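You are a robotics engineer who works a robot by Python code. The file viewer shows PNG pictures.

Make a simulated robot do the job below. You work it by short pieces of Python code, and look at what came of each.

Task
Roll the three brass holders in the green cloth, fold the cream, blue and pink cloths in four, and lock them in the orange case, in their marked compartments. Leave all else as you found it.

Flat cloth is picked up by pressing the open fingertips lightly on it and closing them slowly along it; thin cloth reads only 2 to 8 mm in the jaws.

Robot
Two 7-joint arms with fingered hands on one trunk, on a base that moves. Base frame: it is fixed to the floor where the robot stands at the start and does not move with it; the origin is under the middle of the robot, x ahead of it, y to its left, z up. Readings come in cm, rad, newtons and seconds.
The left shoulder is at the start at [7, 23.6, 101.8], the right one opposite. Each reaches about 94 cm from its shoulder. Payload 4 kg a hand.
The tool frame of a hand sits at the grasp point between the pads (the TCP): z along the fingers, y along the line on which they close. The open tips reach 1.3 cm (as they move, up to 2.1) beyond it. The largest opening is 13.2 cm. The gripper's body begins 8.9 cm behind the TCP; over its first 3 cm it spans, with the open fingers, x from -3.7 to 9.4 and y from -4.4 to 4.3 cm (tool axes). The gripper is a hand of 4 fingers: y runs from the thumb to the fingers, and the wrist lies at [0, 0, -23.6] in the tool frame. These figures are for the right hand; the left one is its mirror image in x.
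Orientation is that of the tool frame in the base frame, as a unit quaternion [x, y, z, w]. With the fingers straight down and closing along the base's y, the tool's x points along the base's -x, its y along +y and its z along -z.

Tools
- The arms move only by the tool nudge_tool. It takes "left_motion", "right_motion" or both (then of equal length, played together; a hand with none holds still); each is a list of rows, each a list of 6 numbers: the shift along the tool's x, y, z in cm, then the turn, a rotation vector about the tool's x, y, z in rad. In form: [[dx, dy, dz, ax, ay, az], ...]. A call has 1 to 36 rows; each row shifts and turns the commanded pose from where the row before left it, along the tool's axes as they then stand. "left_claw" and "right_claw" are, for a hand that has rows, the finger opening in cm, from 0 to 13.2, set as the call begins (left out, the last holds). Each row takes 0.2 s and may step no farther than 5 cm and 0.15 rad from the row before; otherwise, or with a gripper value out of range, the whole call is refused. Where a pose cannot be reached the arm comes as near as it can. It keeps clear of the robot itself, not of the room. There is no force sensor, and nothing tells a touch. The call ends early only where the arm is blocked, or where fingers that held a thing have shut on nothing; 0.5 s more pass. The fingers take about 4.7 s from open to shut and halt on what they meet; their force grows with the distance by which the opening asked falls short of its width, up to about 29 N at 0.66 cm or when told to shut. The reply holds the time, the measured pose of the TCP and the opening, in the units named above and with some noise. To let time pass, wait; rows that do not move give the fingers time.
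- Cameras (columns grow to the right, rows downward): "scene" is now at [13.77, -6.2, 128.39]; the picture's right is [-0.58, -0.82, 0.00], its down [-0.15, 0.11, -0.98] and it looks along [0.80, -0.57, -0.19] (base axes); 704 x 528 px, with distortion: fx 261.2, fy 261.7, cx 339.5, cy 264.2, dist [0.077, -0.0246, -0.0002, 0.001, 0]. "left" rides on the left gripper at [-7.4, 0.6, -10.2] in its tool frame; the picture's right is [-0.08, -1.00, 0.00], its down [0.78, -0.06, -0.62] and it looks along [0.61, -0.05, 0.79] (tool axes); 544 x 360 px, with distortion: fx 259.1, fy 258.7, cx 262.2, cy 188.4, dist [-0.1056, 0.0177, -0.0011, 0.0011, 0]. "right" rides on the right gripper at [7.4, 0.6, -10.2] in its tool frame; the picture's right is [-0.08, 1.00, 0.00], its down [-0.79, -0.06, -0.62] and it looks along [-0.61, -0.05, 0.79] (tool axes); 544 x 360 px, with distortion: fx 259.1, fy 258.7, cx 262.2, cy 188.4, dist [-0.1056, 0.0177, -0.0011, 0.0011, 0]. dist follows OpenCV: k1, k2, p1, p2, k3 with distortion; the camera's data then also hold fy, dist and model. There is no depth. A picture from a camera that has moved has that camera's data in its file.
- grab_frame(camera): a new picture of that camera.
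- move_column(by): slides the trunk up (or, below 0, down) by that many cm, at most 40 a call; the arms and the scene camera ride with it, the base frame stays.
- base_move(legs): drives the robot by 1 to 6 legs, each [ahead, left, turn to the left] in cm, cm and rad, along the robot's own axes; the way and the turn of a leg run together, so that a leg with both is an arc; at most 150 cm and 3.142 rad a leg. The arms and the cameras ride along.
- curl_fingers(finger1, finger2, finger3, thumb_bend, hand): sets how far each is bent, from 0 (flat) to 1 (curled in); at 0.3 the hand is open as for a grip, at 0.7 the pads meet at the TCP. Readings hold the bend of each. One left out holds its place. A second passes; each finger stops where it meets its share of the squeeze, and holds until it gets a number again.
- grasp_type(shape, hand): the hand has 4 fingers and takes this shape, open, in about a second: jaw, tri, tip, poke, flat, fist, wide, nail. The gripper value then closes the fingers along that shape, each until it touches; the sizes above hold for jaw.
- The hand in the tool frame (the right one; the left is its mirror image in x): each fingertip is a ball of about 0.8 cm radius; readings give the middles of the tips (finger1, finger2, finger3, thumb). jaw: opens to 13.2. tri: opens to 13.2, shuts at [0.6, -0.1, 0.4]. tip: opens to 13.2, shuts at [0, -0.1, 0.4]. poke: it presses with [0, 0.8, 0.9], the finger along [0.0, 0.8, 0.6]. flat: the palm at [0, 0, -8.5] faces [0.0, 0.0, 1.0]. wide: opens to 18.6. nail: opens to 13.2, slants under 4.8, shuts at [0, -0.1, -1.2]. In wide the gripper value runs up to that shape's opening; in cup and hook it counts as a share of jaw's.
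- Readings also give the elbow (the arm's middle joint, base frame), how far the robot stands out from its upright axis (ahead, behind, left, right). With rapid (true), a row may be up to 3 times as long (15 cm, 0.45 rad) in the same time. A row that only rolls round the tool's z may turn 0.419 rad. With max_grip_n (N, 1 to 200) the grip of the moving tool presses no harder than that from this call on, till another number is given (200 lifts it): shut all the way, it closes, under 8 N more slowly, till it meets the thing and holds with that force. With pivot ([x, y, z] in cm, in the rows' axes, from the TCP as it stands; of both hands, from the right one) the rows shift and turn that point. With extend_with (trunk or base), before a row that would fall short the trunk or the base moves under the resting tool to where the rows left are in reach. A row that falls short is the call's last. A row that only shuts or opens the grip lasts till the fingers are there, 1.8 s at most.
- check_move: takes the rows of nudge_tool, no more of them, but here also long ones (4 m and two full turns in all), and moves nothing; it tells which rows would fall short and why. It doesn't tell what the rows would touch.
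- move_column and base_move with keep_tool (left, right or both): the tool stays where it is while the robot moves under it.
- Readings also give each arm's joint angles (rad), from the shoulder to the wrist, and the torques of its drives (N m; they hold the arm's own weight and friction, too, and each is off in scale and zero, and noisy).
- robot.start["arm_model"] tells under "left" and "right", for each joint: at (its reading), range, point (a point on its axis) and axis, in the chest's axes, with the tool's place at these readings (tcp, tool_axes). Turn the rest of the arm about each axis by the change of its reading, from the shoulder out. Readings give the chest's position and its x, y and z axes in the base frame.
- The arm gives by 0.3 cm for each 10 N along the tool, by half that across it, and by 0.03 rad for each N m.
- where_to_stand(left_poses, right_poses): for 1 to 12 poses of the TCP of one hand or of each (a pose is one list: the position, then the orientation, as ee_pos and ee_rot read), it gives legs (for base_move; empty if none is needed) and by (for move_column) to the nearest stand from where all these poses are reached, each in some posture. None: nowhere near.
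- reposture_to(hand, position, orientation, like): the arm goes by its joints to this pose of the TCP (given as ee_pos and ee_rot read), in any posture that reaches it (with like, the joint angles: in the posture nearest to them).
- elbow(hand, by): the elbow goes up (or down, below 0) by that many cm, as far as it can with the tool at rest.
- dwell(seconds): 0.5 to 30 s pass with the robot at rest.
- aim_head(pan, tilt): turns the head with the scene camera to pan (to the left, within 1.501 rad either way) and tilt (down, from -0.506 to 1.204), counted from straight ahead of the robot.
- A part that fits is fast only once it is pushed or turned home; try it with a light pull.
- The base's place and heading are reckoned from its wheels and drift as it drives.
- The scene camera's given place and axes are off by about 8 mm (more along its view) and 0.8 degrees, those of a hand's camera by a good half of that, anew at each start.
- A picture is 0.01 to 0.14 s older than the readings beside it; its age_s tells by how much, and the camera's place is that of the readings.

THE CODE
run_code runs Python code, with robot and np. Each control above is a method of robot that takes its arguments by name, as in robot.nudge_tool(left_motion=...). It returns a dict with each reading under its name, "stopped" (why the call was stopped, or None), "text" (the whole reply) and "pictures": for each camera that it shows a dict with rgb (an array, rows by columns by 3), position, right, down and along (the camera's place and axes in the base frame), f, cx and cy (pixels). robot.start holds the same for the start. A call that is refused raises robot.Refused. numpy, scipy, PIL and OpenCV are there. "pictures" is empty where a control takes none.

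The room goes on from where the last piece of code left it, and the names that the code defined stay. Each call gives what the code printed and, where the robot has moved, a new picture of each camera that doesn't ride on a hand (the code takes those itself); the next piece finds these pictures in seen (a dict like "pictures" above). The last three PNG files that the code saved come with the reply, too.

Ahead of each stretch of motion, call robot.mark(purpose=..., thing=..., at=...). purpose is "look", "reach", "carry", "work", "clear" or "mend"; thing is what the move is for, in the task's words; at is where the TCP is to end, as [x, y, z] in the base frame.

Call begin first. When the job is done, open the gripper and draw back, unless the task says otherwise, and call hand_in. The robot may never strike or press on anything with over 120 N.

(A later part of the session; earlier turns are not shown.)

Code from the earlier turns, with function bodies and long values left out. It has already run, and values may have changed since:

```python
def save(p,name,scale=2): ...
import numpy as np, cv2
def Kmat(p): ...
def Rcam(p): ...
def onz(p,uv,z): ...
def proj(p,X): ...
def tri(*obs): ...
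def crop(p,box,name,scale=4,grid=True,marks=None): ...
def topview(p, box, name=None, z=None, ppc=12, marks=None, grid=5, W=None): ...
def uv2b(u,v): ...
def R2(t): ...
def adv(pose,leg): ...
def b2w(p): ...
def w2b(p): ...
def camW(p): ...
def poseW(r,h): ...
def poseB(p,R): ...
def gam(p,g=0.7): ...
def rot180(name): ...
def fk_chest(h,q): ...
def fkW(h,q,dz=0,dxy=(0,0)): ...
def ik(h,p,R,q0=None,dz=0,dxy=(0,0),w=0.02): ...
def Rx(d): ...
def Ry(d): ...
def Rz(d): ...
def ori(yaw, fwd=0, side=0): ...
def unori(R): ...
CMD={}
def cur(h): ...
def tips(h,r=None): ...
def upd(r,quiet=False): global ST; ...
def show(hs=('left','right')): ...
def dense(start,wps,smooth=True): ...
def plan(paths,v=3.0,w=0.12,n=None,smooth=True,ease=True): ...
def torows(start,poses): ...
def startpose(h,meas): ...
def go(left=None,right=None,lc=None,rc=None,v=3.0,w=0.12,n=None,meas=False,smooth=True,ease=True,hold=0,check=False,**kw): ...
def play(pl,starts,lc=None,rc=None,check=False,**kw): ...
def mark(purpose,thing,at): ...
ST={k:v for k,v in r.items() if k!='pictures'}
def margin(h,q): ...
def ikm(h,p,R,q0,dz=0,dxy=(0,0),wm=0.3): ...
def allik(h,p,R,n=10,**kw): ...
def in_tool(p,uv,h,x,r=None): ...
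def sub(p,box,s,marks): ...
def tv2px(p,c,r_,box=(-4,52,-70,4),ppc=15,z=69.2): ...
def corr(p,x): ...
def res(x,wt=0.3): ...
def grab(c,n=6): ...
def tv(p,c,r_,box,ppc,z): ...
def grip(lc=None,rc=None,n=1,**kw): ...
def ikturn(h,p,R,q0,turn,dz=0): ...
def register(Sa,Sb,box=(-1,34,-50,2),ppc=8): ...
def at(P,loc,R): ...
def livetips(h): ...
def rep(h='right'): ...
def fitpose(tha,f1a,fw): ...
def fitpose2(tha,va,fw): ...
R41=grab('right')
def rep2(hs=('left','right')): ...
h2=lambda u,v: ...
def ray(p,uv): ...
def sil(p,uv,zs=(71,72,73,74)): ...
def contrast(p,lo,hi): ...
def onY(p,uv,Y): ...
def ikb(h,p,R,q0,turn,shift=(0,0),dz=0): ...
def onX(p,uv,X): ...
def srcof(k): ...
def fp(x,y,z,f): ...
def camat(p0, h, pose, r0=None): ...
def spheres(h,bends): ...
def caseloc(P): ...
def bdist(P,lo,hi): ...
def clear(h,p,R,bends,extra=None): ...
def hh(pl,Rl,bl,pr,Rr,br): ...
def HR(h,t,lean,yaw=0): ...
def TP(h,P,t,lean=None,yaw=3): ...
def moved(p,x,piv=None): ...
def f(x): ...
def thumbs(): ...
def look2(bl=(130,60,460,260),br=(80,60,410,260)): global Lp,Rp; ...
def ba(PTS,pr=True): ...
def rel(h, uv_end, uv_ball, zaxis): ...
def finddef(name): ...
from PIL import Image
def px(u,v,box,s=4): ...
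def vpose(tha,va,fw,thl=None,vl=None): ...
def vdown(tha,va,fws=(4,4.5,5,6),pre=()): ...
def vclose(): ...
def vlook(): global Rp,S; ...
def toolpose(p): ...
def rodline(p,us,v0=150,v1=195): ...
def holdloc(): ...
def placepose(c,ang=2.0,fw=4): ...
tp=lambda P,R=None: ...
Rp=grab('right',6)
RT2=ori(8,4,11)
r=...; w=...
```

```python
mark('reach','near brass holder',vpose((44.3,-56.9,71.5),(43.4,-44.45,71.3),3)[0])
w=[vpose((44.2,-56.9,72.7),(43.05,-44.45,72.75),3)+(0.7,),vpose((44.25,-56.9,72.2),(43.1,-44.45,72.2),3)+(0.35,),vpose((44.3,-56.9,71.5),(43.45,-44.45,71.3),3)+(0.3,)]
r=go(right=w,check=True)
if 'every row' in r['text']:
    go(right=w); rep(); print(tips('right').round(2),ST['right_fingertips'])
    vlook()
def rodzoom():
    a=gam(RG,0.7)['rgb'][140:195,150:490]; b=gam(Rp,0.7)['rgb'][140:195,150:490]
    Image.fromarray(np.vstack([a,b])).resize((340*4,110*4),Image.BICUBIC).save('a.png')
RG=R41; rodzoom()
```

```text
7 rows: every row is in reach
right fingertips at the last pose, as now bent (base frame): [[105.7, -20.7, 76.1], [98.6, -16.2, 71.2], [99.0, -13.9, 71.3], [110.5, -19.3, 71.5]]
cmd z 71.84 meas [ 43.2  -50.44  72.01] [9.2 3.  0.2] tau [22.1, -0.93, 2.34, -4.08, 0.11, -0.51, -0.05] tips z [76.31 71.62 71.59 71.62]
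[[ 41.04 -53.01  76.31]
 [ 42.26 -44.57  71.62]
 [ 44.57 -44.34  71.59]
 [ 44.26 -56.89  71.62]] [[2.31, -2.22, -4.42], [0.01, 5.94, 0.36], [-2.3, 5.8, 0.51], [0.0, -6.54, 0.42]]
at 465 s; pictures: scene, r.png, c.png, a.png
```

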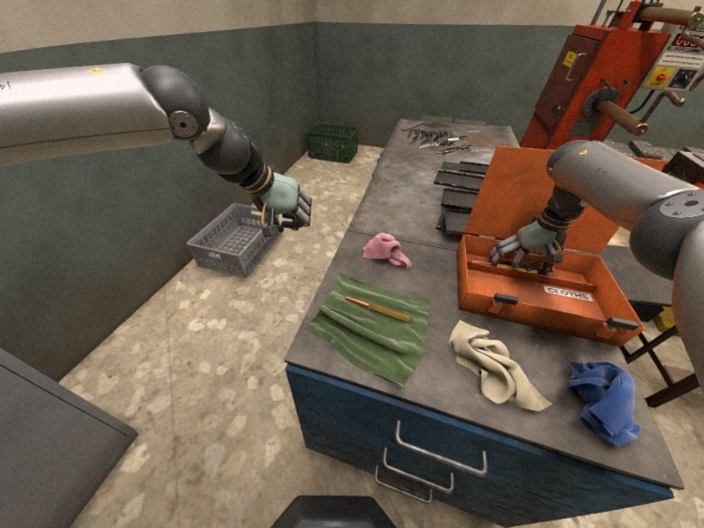

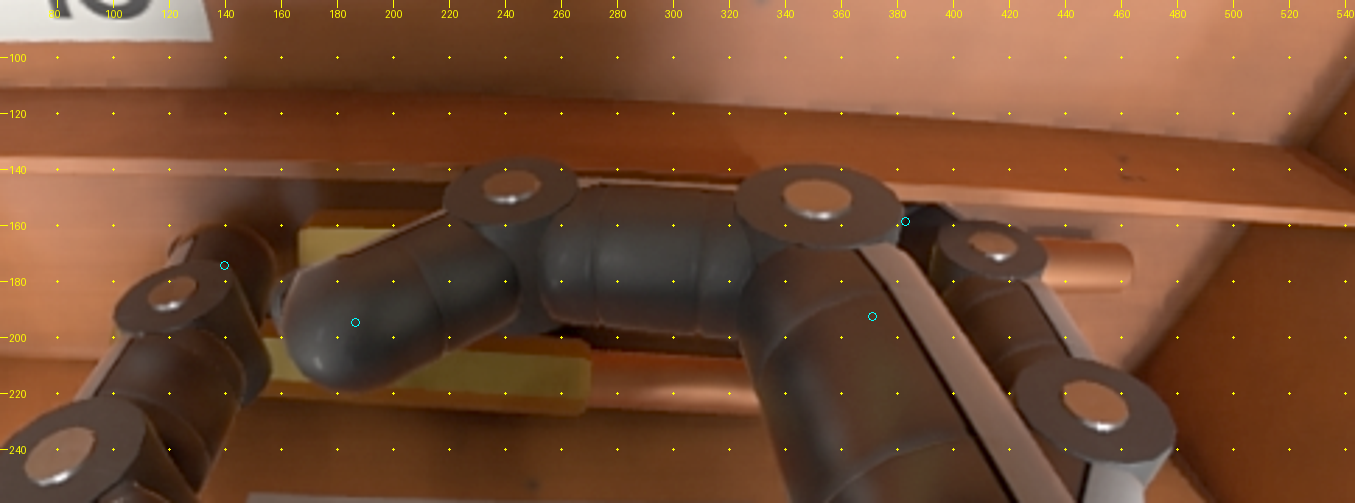

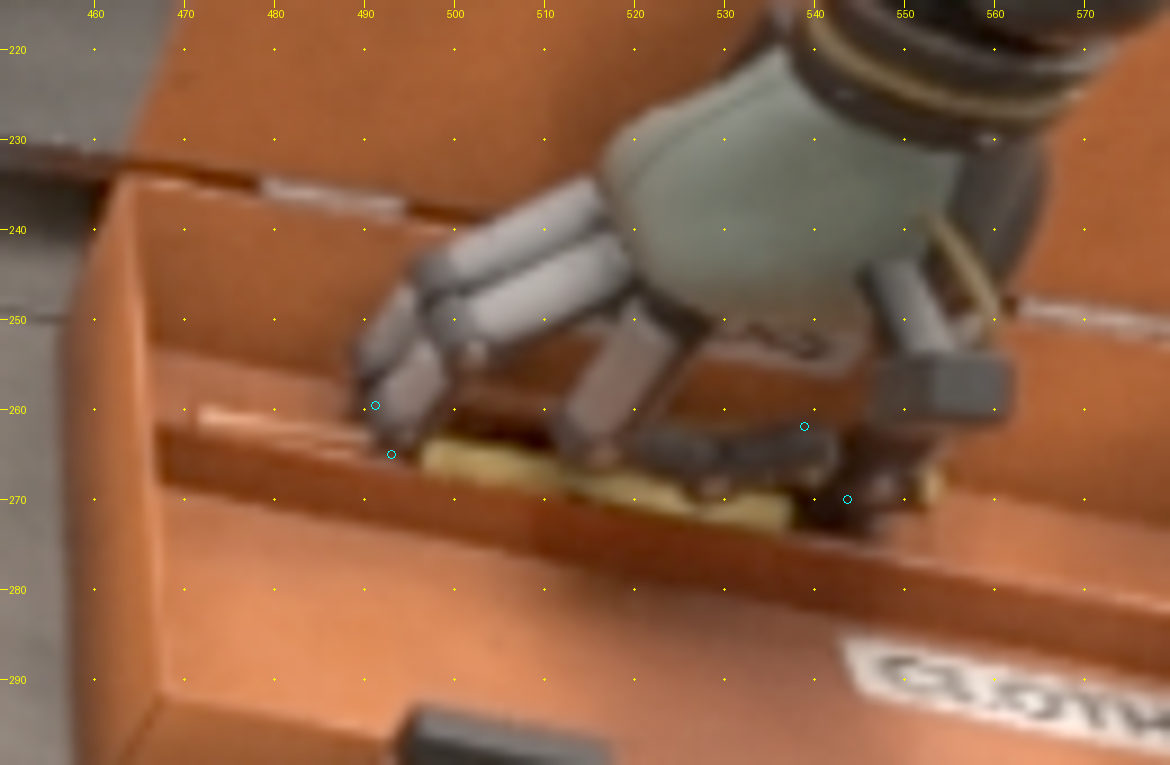

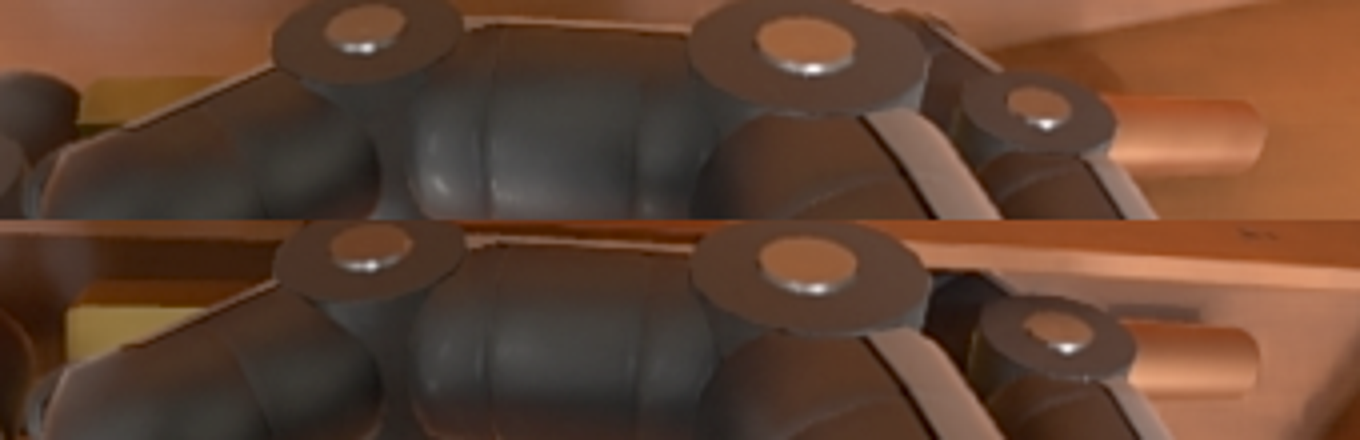

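```python
go(right=[vpose((44.0,-56.9,71.42),(43.45,-44.5,71.2),3.3)],n=1); rep()
upd(robot.curl_fingers(finger2=0.455,finger3=0.455,thumb_bend=0.515,hand='right')); print(ST['right_fingertips'])
upd(robot.dwell(seconds=1.5)); print(ST['right_fingertips'],ST['right_bend']); rep()
T=np.array(ST['right_fingertips']); span=T[1:3,1]-T[3,1]; print('span',span)
if 10.4<span.min() and span.max()<11.2:
    p,R=CMD['right']; mark('carry','near brass holder',p+[0,0,3])
    go(right=[(p+[0,0,0.9],R,0.25),(p+[0,0,2.8],R,0.5)]); rep(); print(ST['right_fingertips'],ST['right_bend'])
vlook()
```

```text
cmd z 71.75 meas [ 43.11 -50.4   71.95] [7.9 3.3 0.1] tau [21.3, -2.11, 2.57, -4.05, 0.13, -0.21, -0.1] tips z [76.24 71.55 71.54 71.57]
[[2.31, -2.22, -4.42], [0.01, 5.94, 0.36], [-2.33, 5.63, 0.36], [0.03, -5.13, 0.54]]
[[2.31, -2.22, -4.42], [0.01, 5.94, 0.36], [-2.27, 5.65, 0.51], [0.0, -5.12, 0.49]] [1.0, 0.39, 0.4, 0.48]
cmd z 71.75 meas [ 43.11 -50.55  71.91] [ 7.7  3.3 -0.2] tau [21.71, -2.86, 3.31, -3.74, 0.16, 0.19, -0.1] tips z [76.21 71.49 71.47 71.47]
span [11.06 10.77]
cmd z 74.55 meas [ 43.09 -50.53  74.53] [ 7.8  3.2 -0.4] tau [24.06, -3.08, 2.56, -5.33, 0.08, 0.07, -0.11] tips z [78.85 74.09 74.07 74.1 ]
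[[2.31, -2.22, -4.42], [0.01, 5.94, 0.36], [-2.27, 5.65, 0.51], [0.07, -4.99, 0.5]] [1.0, 0.39, 0.4, 0.48]
at 470 s; pictures: scene, r.png, c.png
```

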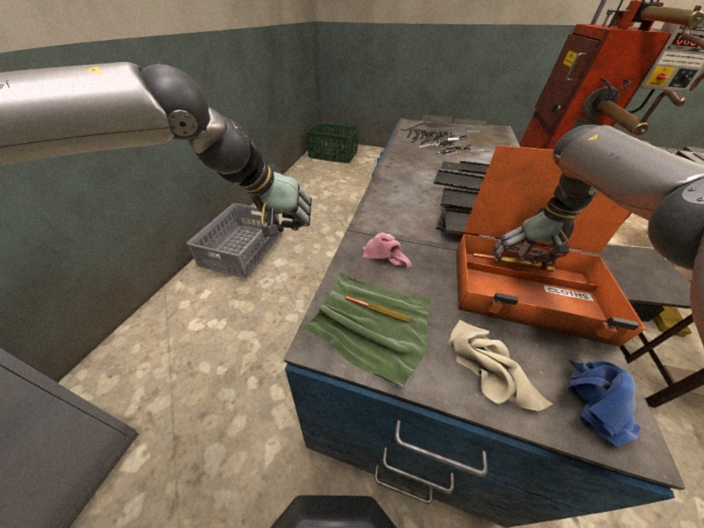

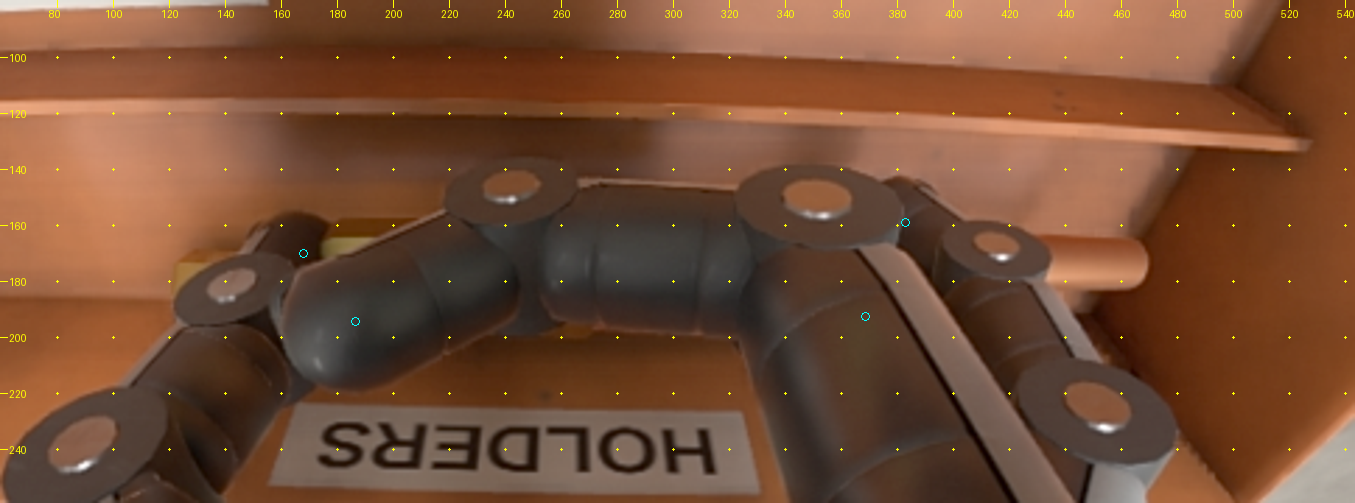

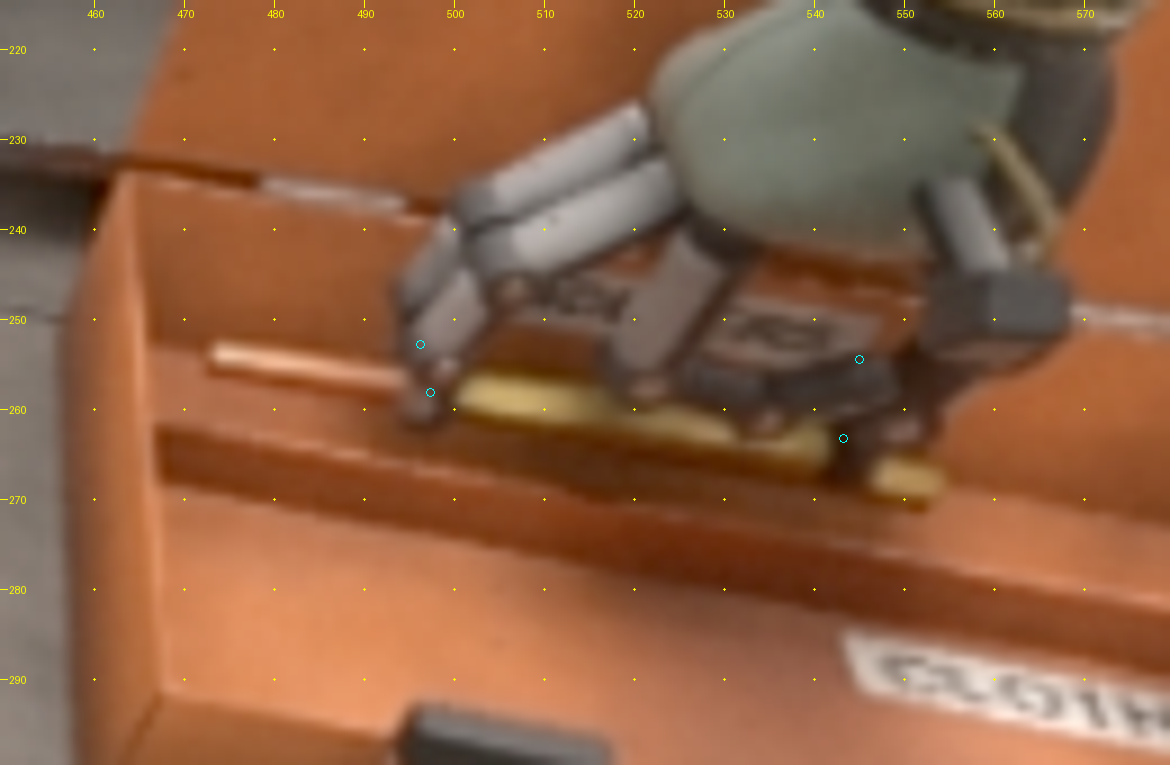

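```python
S=grab('scene',10); topview(gam(S,0.75),(0,32,-34,0),'a.png',ppc=30,z=70.8,grid=2)
pP,RP=placepose((16.15,-16.7,70.8)); print(pP,unori(RP))
path=[((42.0,-50.5,79.5),ori(7,5,-0.5),1.6),((33,-42,81.5),ori(6,5,0)),((19.0,-25.5,78.5),RP),(pP+[0,0,3.0],RP,1.6)]
r=go(right=path,v=2.6,check=True)
if 'every row' in r['text']:
    mark('carry','near brass holder onto the green cloth',pP)
    go(right=path,v=2.6); rep(); print(ST['right_fingertips'])
    Rp=grab('right',6); topview(gam(Rp,0.8),(8,26,-30,-3),'b.png',ppc=46,z=70.8,grid=1,marks=tips('right'))
```

```text
[ 15.51 -20.28  71.29] [ 4.3  4.  -0.5]
23 rows: every row is in reach
right fingertips at the last pose, as now bent (base frame): [[66.5, -34.0, 78.4], [59.8, -28.9, 73.7], [60.8, -26.8, 73.7], [70.1, -32.5, 73.7]]
cmd z 74.29 meas [ 15.39 -20.19  74.2 ] [ 4.3  4.2 -0.5] tau [19.6, 0.28, 8.64, -2.19, 0.15, -0.1, -0.15] tips z [78.47 73.75 73.77 73.77]
[[2.31, -2.22, -4.42], [0.01, 5.94, 0.36], [-2.27, 5.65, 0.51], [0.07, -4.99, 0.5]]
at 475 s; pictures: scene, a.png, b.png
```

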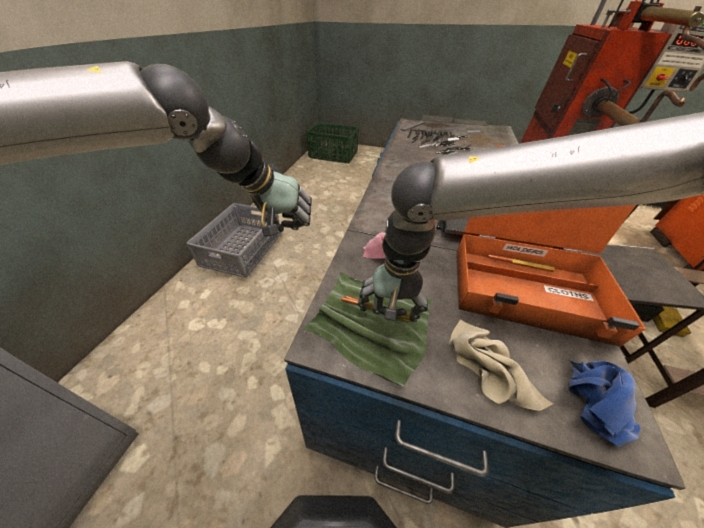

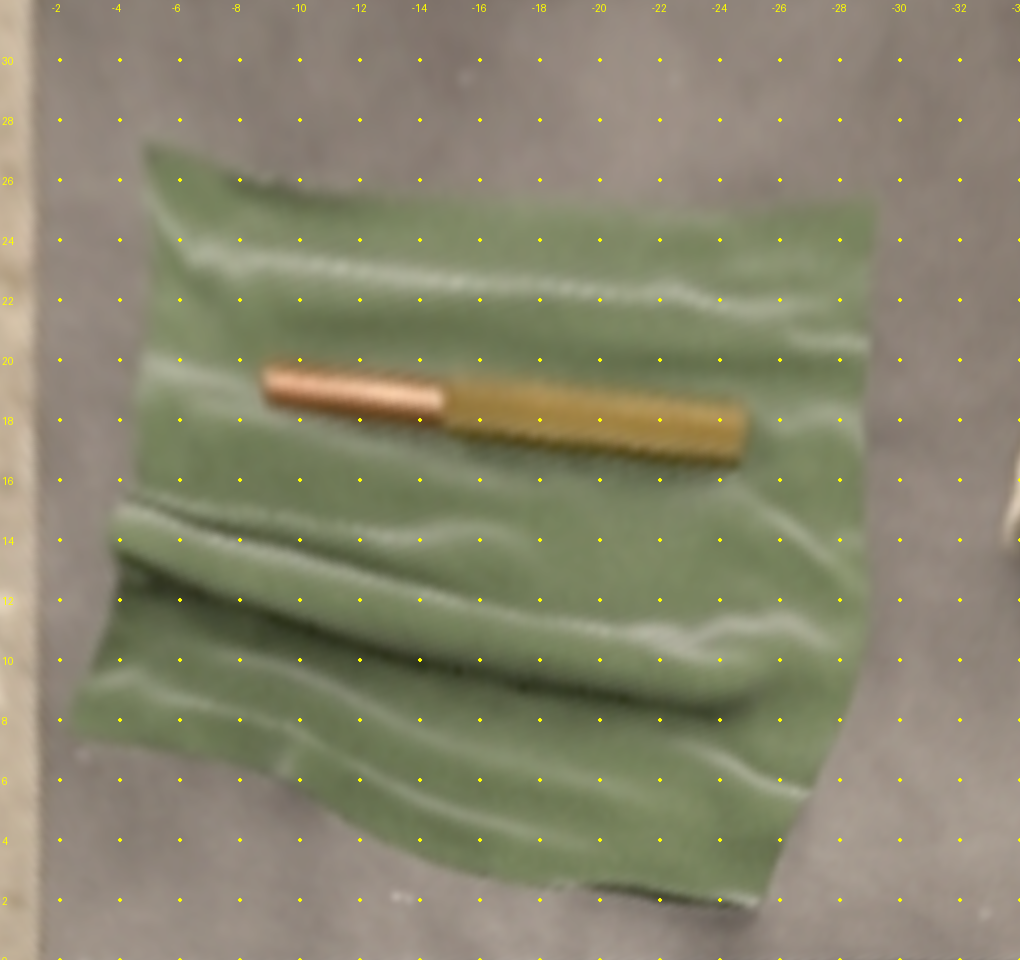

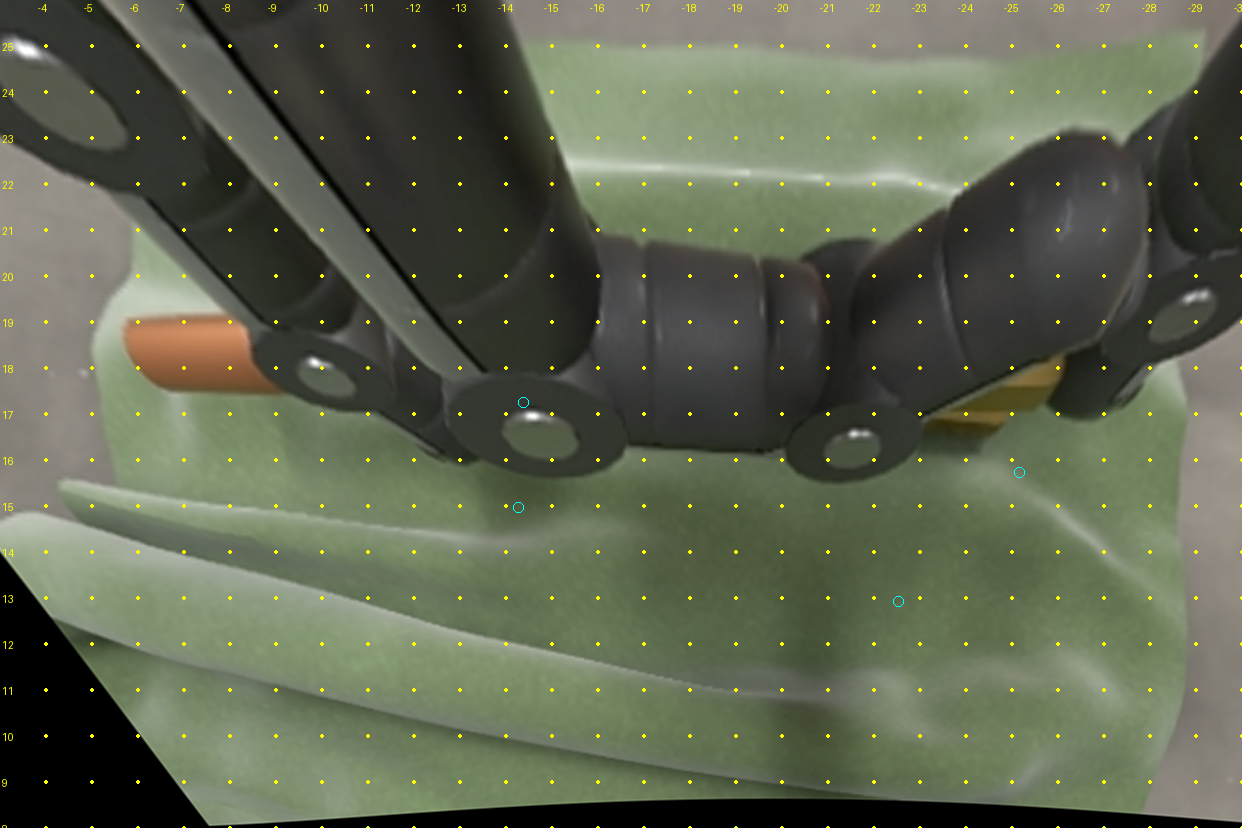

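```python
pP,RP=placepose((15.95,-16.8,70.8),ang=2.5)
go(right=[(pP+[0,0,1.0],RP,1.0),(pP+[0,0,0.05],RP,0.4)]); rep()
mark('clear','near brass holder',pP+[0,0,3])
upd(robot.curl_fingers(finger2=0.25,finger3=0.3,thumb_bend=0.38,hand='right')); print(ST['right_fingertips'])
p,R=CMD['right']; go(right=[(p+[0.1,0.1,0.5],R,0.25),(p+[0.4,0.0,3.0],R,0.9)],ease=False); rep()
upd(robot.curl_fingers(finger2=0.39,finger3=0.39,thumb_bend=0.38,hand='right'))
Rp=grab('right',6); topview(gam(Rp,0.8),(8,26,-30,-3),'b.png',ppc=46,z=70.8,grid=1,marks=tips('right'))
```

```text
cmd z 71.34 meas [ 15.08 -20.26  71.31] [ 3.7  4.2 -0.4] tau [18.38, 0.25, 7.4, -1.53, -0.03, -0.12, -0.16] tips z [75.58 70.84 70.87 70.86]
[[2.31, -2.22, -4.42], [0.02, 6.91, 0.5], [-2.28, 5.99, 0.77], [-0.03, -6.9, 0.37]]
cmd z 74.34 meas [ 15.68 -20.41  74.26] [ 3.7  4.1 -0.5] tau [19.29, -0.43, 7.73, -1.97, 0.03, -0.14, -0.07] tips z [78.53 73.89 73.75 74.06]
at 482 s; pictures: scene, b.png
```

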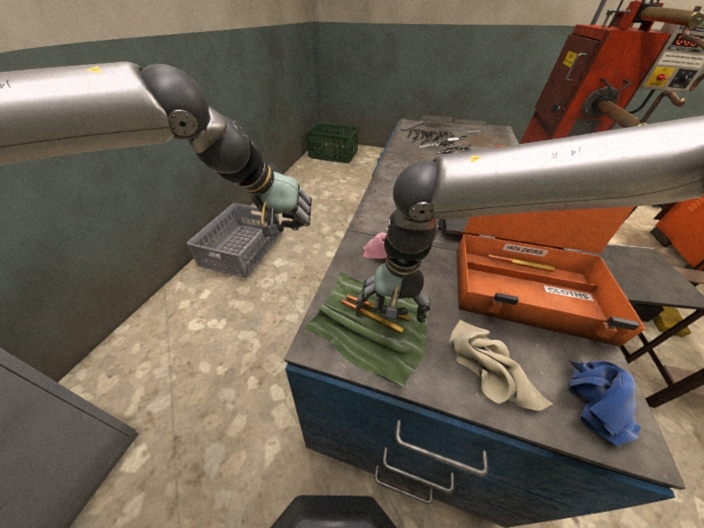

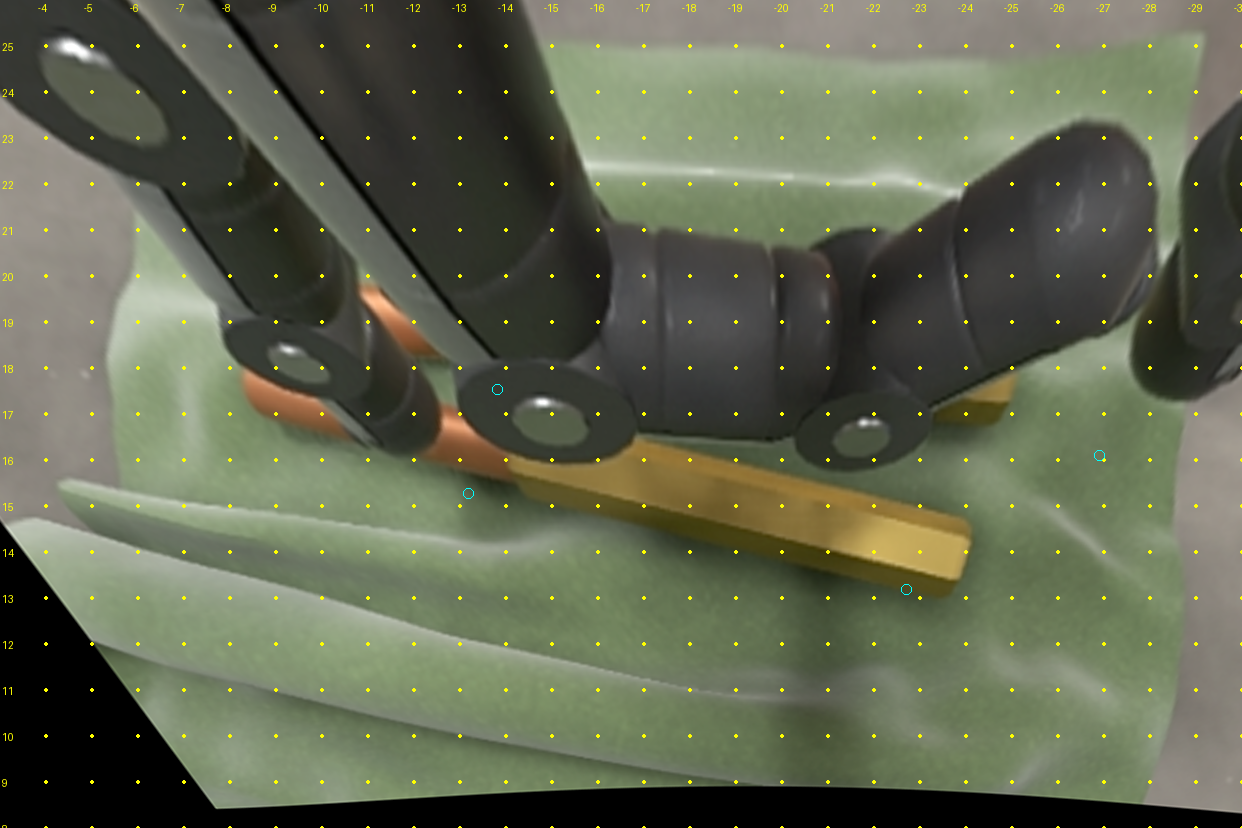

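```python
THL=np.array([0.0,-6.55,0.4]); RT=ori(13,9,13); RT2=ori(2,6,12)
app=[((19,-25,80),ori(6,5,2)),((35,-46,82.5),ori(10,7,7)),tp((46.3,-61.2,77.5))+(2.0,),tp((46.9,-61.2,73.3))+(1.0,)]
r=go(right=app+[tp((46.95,-61.2,71.6)),tp((46.95,-60.3,71.6)),tp((44.4,-53.6,71.6),RT2)],v=3.2,check=True)
print(clear('right',*tp((46.95,-61.2,71.6)),[1,.39,.39,.38]),clear('right',*tp((44.4,-53.6,71.6),RT2),[1,.39,.39,.38]))
if 'every row' in r['text']:
    mark('reach','last brass holder',tp((46.95,-61.2,71.6))[0])
    go(right=app,v=3.2); rep(); print(tips('right').round(2)); vlook(); topview(gam(Rp,0.7),(38,50,-67,-39),'b.png',ppc=46,z=71.35,grid=1,marks=tips('right'))
```

```text
26 rows: every row is in reach
right fingertips at the last pose, as now bent (base frame): [[103.3, -19.3, 76.8], [95.0, -12.9, 74.2], [96.6, -11.1, 74.3], [107.5, -17.9, 71.6]]
{'div': (1.7, 'f1.1'), 'back': (0.2, 'f3.2'), 'lw': (12.8, 'f3.1'), 'rw': (3.4, 'f4.0'), 'front': (9.2, 'cam'), 'lid': (1.1, 'f3.1')} {'div': (1.4, 'f1.1'), 'back': (0.0, 'f3.2'), 'lw': (5.2, 'f2.1'), 'rw': (11.1, 'f4.0'), 'front': (9.4, 'cam'), 'lid': (0.7, 'f3.1')}
cmd z 74.90 meas [ 45.36 -55.04  74.91] [12.9  9.1 12.9] tau [22.39, -3.69, 2.68, -4.7, 0.34, 0.27, -0.11] tips z [78.3  75.5  76.   73.44]
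[[ 42.93 -58.56  78.3 ]
 [ 44.17 -49.21  75.5 ]
 [ 46.29 -48.73  76.  ]
 [ 46.84 -61.23  73.44]]
at 487 s; pictures: scene, r.png, c.png, b.png
```

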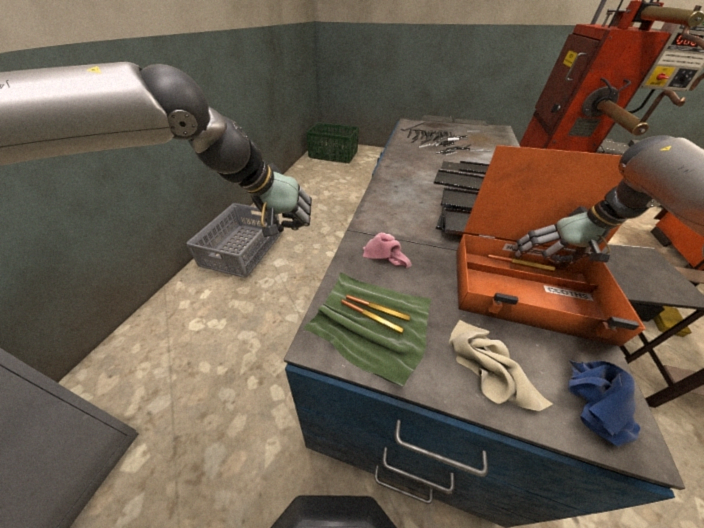

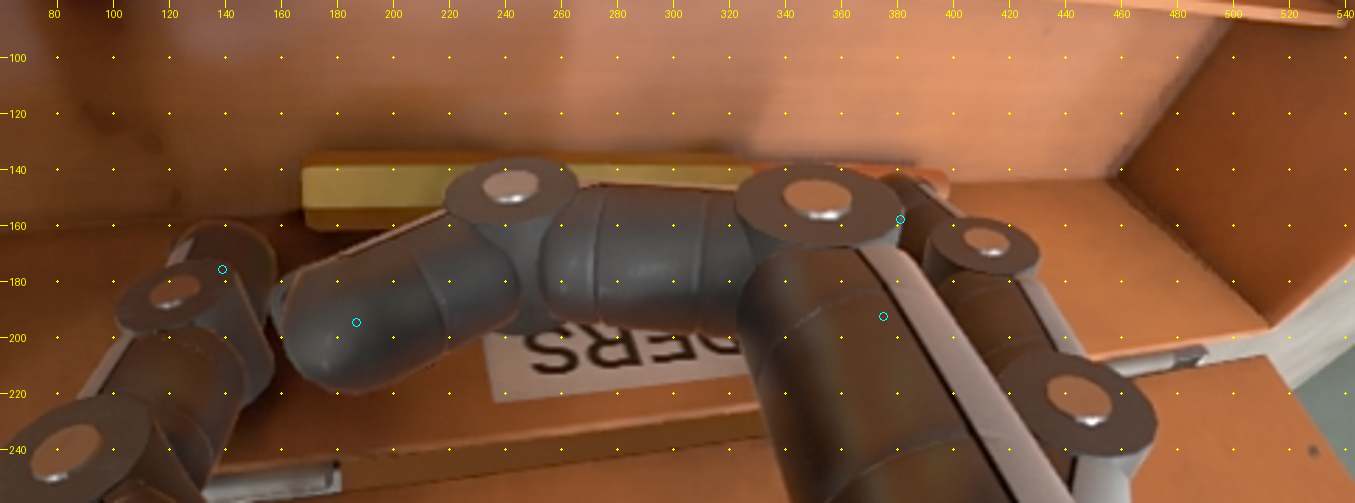

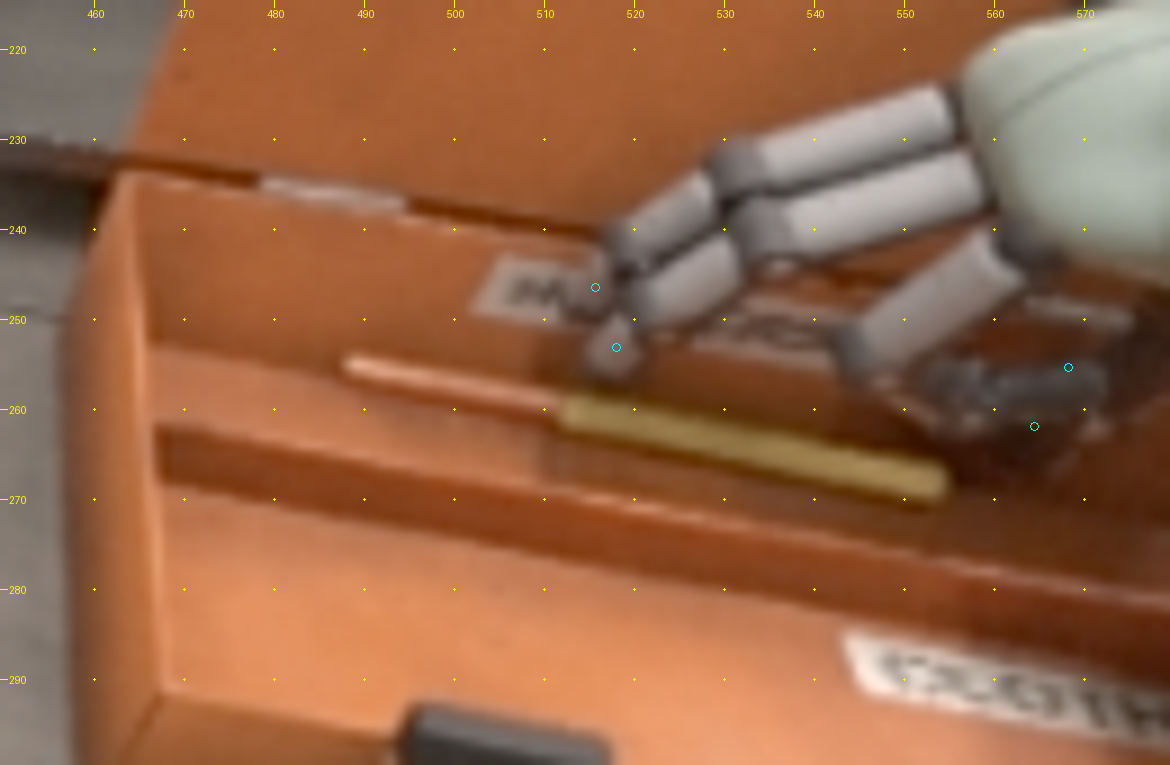

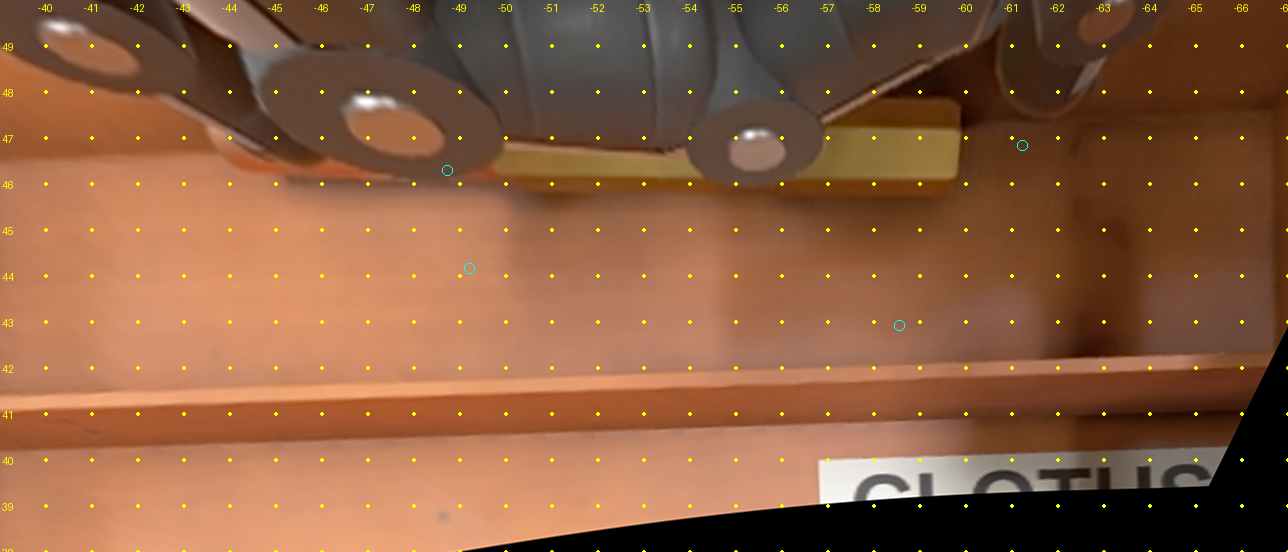

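```python
RT2=ori(4,6,12)
w=[tp((47.0,-61.15,71.6))+(0.7,),tp((47.0,-60.4,71.55))+(0.4,),tp((46.0,-57.2,71.55),ori(9.5,7.5,12.5))+(0.55,),tp((44.5,-53.5,71.55),RT2)+(0.55,)]
r=go(right=w,check=True,smooth=False)
if 'every row' in r['text']:
    mark('work','last brass holder, steer it off the wall',w[-1][0])
    go(right=w,smooth=False); rep(); print(tips('right').round(2)); vlook(); topview(gam(Rp,0.7),(38,50,-62,-34),'b.png',ppc=46,z=71.35,grid=1,marks=tips('right'))
```

```text
19 rows: every row is in reach
right fingertips at the last pose, as now bent (base frame): [[103.3, -19.3, 76.8], [95.9, -13.6, 73.8], [96.7, -11.5, 74.2], [107.4, -17.7, 71.5]]
cmd z 73.25 meas [ 43.93 -47.14  73.25] [ 4.3  6.2 12.1] tau [23.01, -3.21, 4.39, -3.65, 0.43, 0.32, -0.17] tips z [76.82 73.94 74.27 71.6 ]
[[ 41.33 -50.35  76.82]
 [ 43.6  -41.22  73.94]
 [ 45.8  -41.04  74.27]
 [ 44.42 -53.71  71.6 ]]
at 492 s; pictures: scene, r.png, c.png, b.png
```

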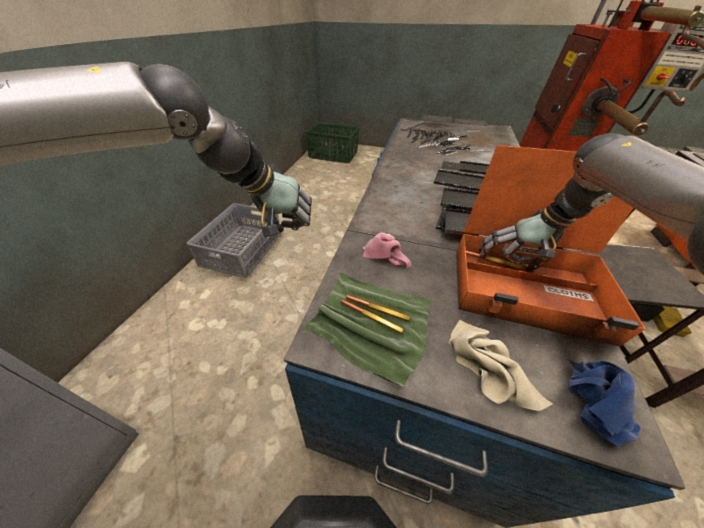

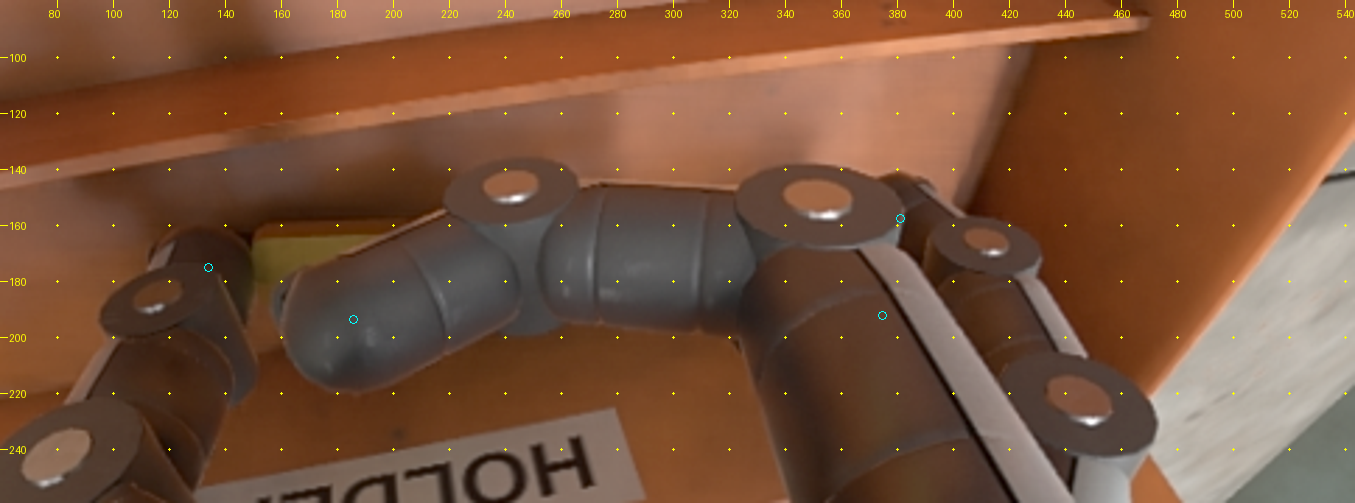

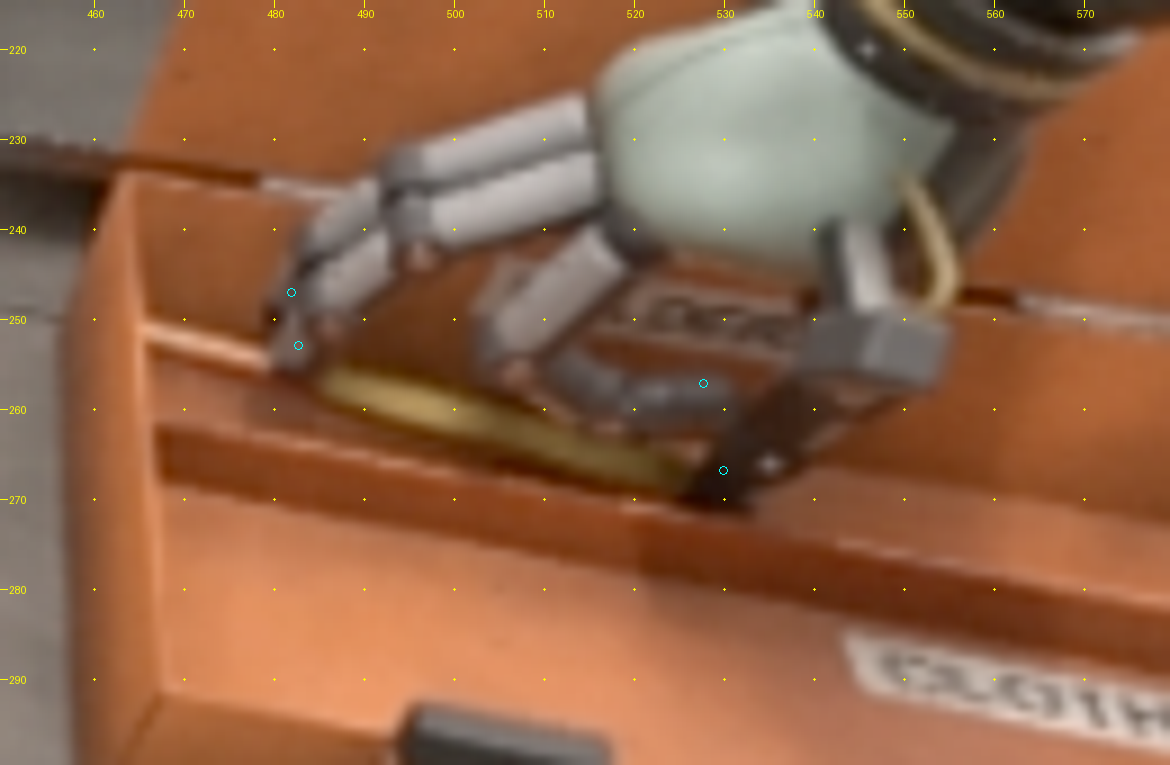

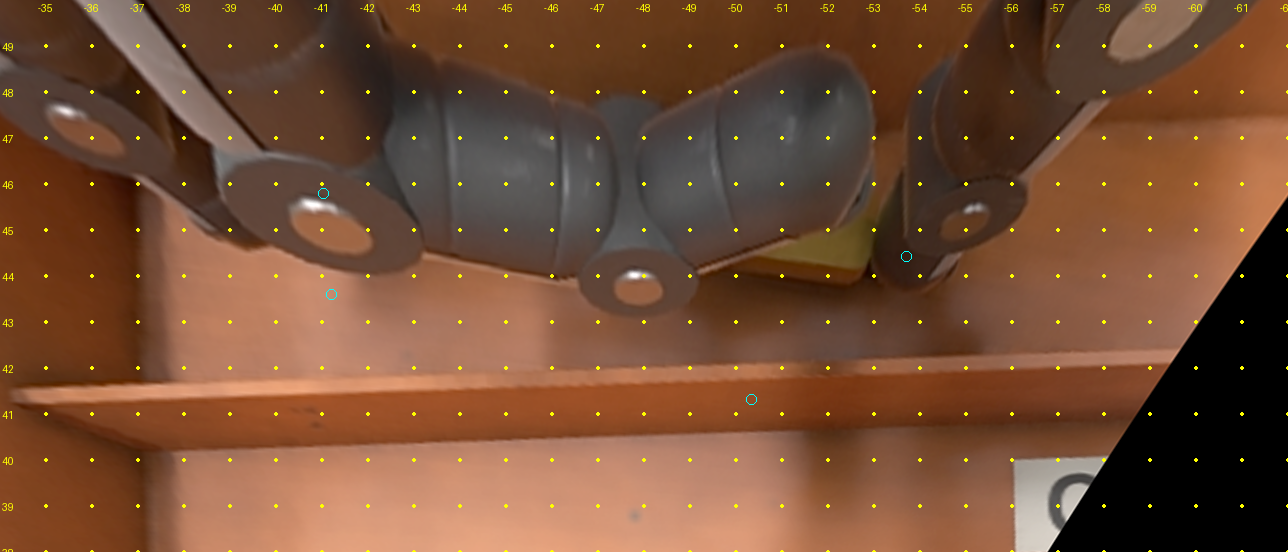

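```python
w=[tp((44.35,-51.9,71.55),ori(2,5.5,12))+(0.55,),tp((43.5,-51.55,71.55),ori(-2,5,12))+(0.4,),tp((42.45,-51.3,71.55),ori(-6,4,12))+(0.4,),tp((42.5,-52.9,71.9),ori(-6,4,11))+(0.7,)]
print(clear('right',*w[2][:2],[1,.39,.39,.38]))
r=go(right=w,check=True,smooth=False)
if 'every row' in r['text']:
    mark('work','last brass holder, steer it off the wall',w[-1][0])
    go(right=w,smooth=False); rep(); print(tips('right').round(2)); vlook(); topview(gam(Rp,0.7),(38,50,-62,-34),'b.png',ppc=46,z=71.35,grid=1,marks=tips('right'))
```

```text
{'div': (0.4, 'f4.2'), 'back': (0.1, 'f3.1'), 'lw': (3.0, 'f2.1'), 'rw': (13.5, 'f4.0'), 'front': (9.4, 'cam'), 'lid': (0.7, 'f3.1')}
10 rows: every row is in reach
right fingertips at the last pose, as now bent (base frame): [[101.9, -19.9, 77.3], [95.5, -13.2, 74.1], [96.6, -11.2, 74.4], [106.4, -19.5, 71.9]]
cmd z 73.58 meas [ 43.09 -46.57  73.59] [-6.   4.  11.2] tau [23.98, -1.78, 4.39, -2.65, 0.27, 0.12, -0.11] tips z [77.36 74.26 74.43 71.85]
[[ 40.26 -49.32  77.36]
 [ 43.79 -40.68  74.26]
 [ 46.01 -40.87  74.43]
 [ 42.38 -52.81  71.85]]
at 495 s; pictures: scene, r.png, c.png, b.png
```

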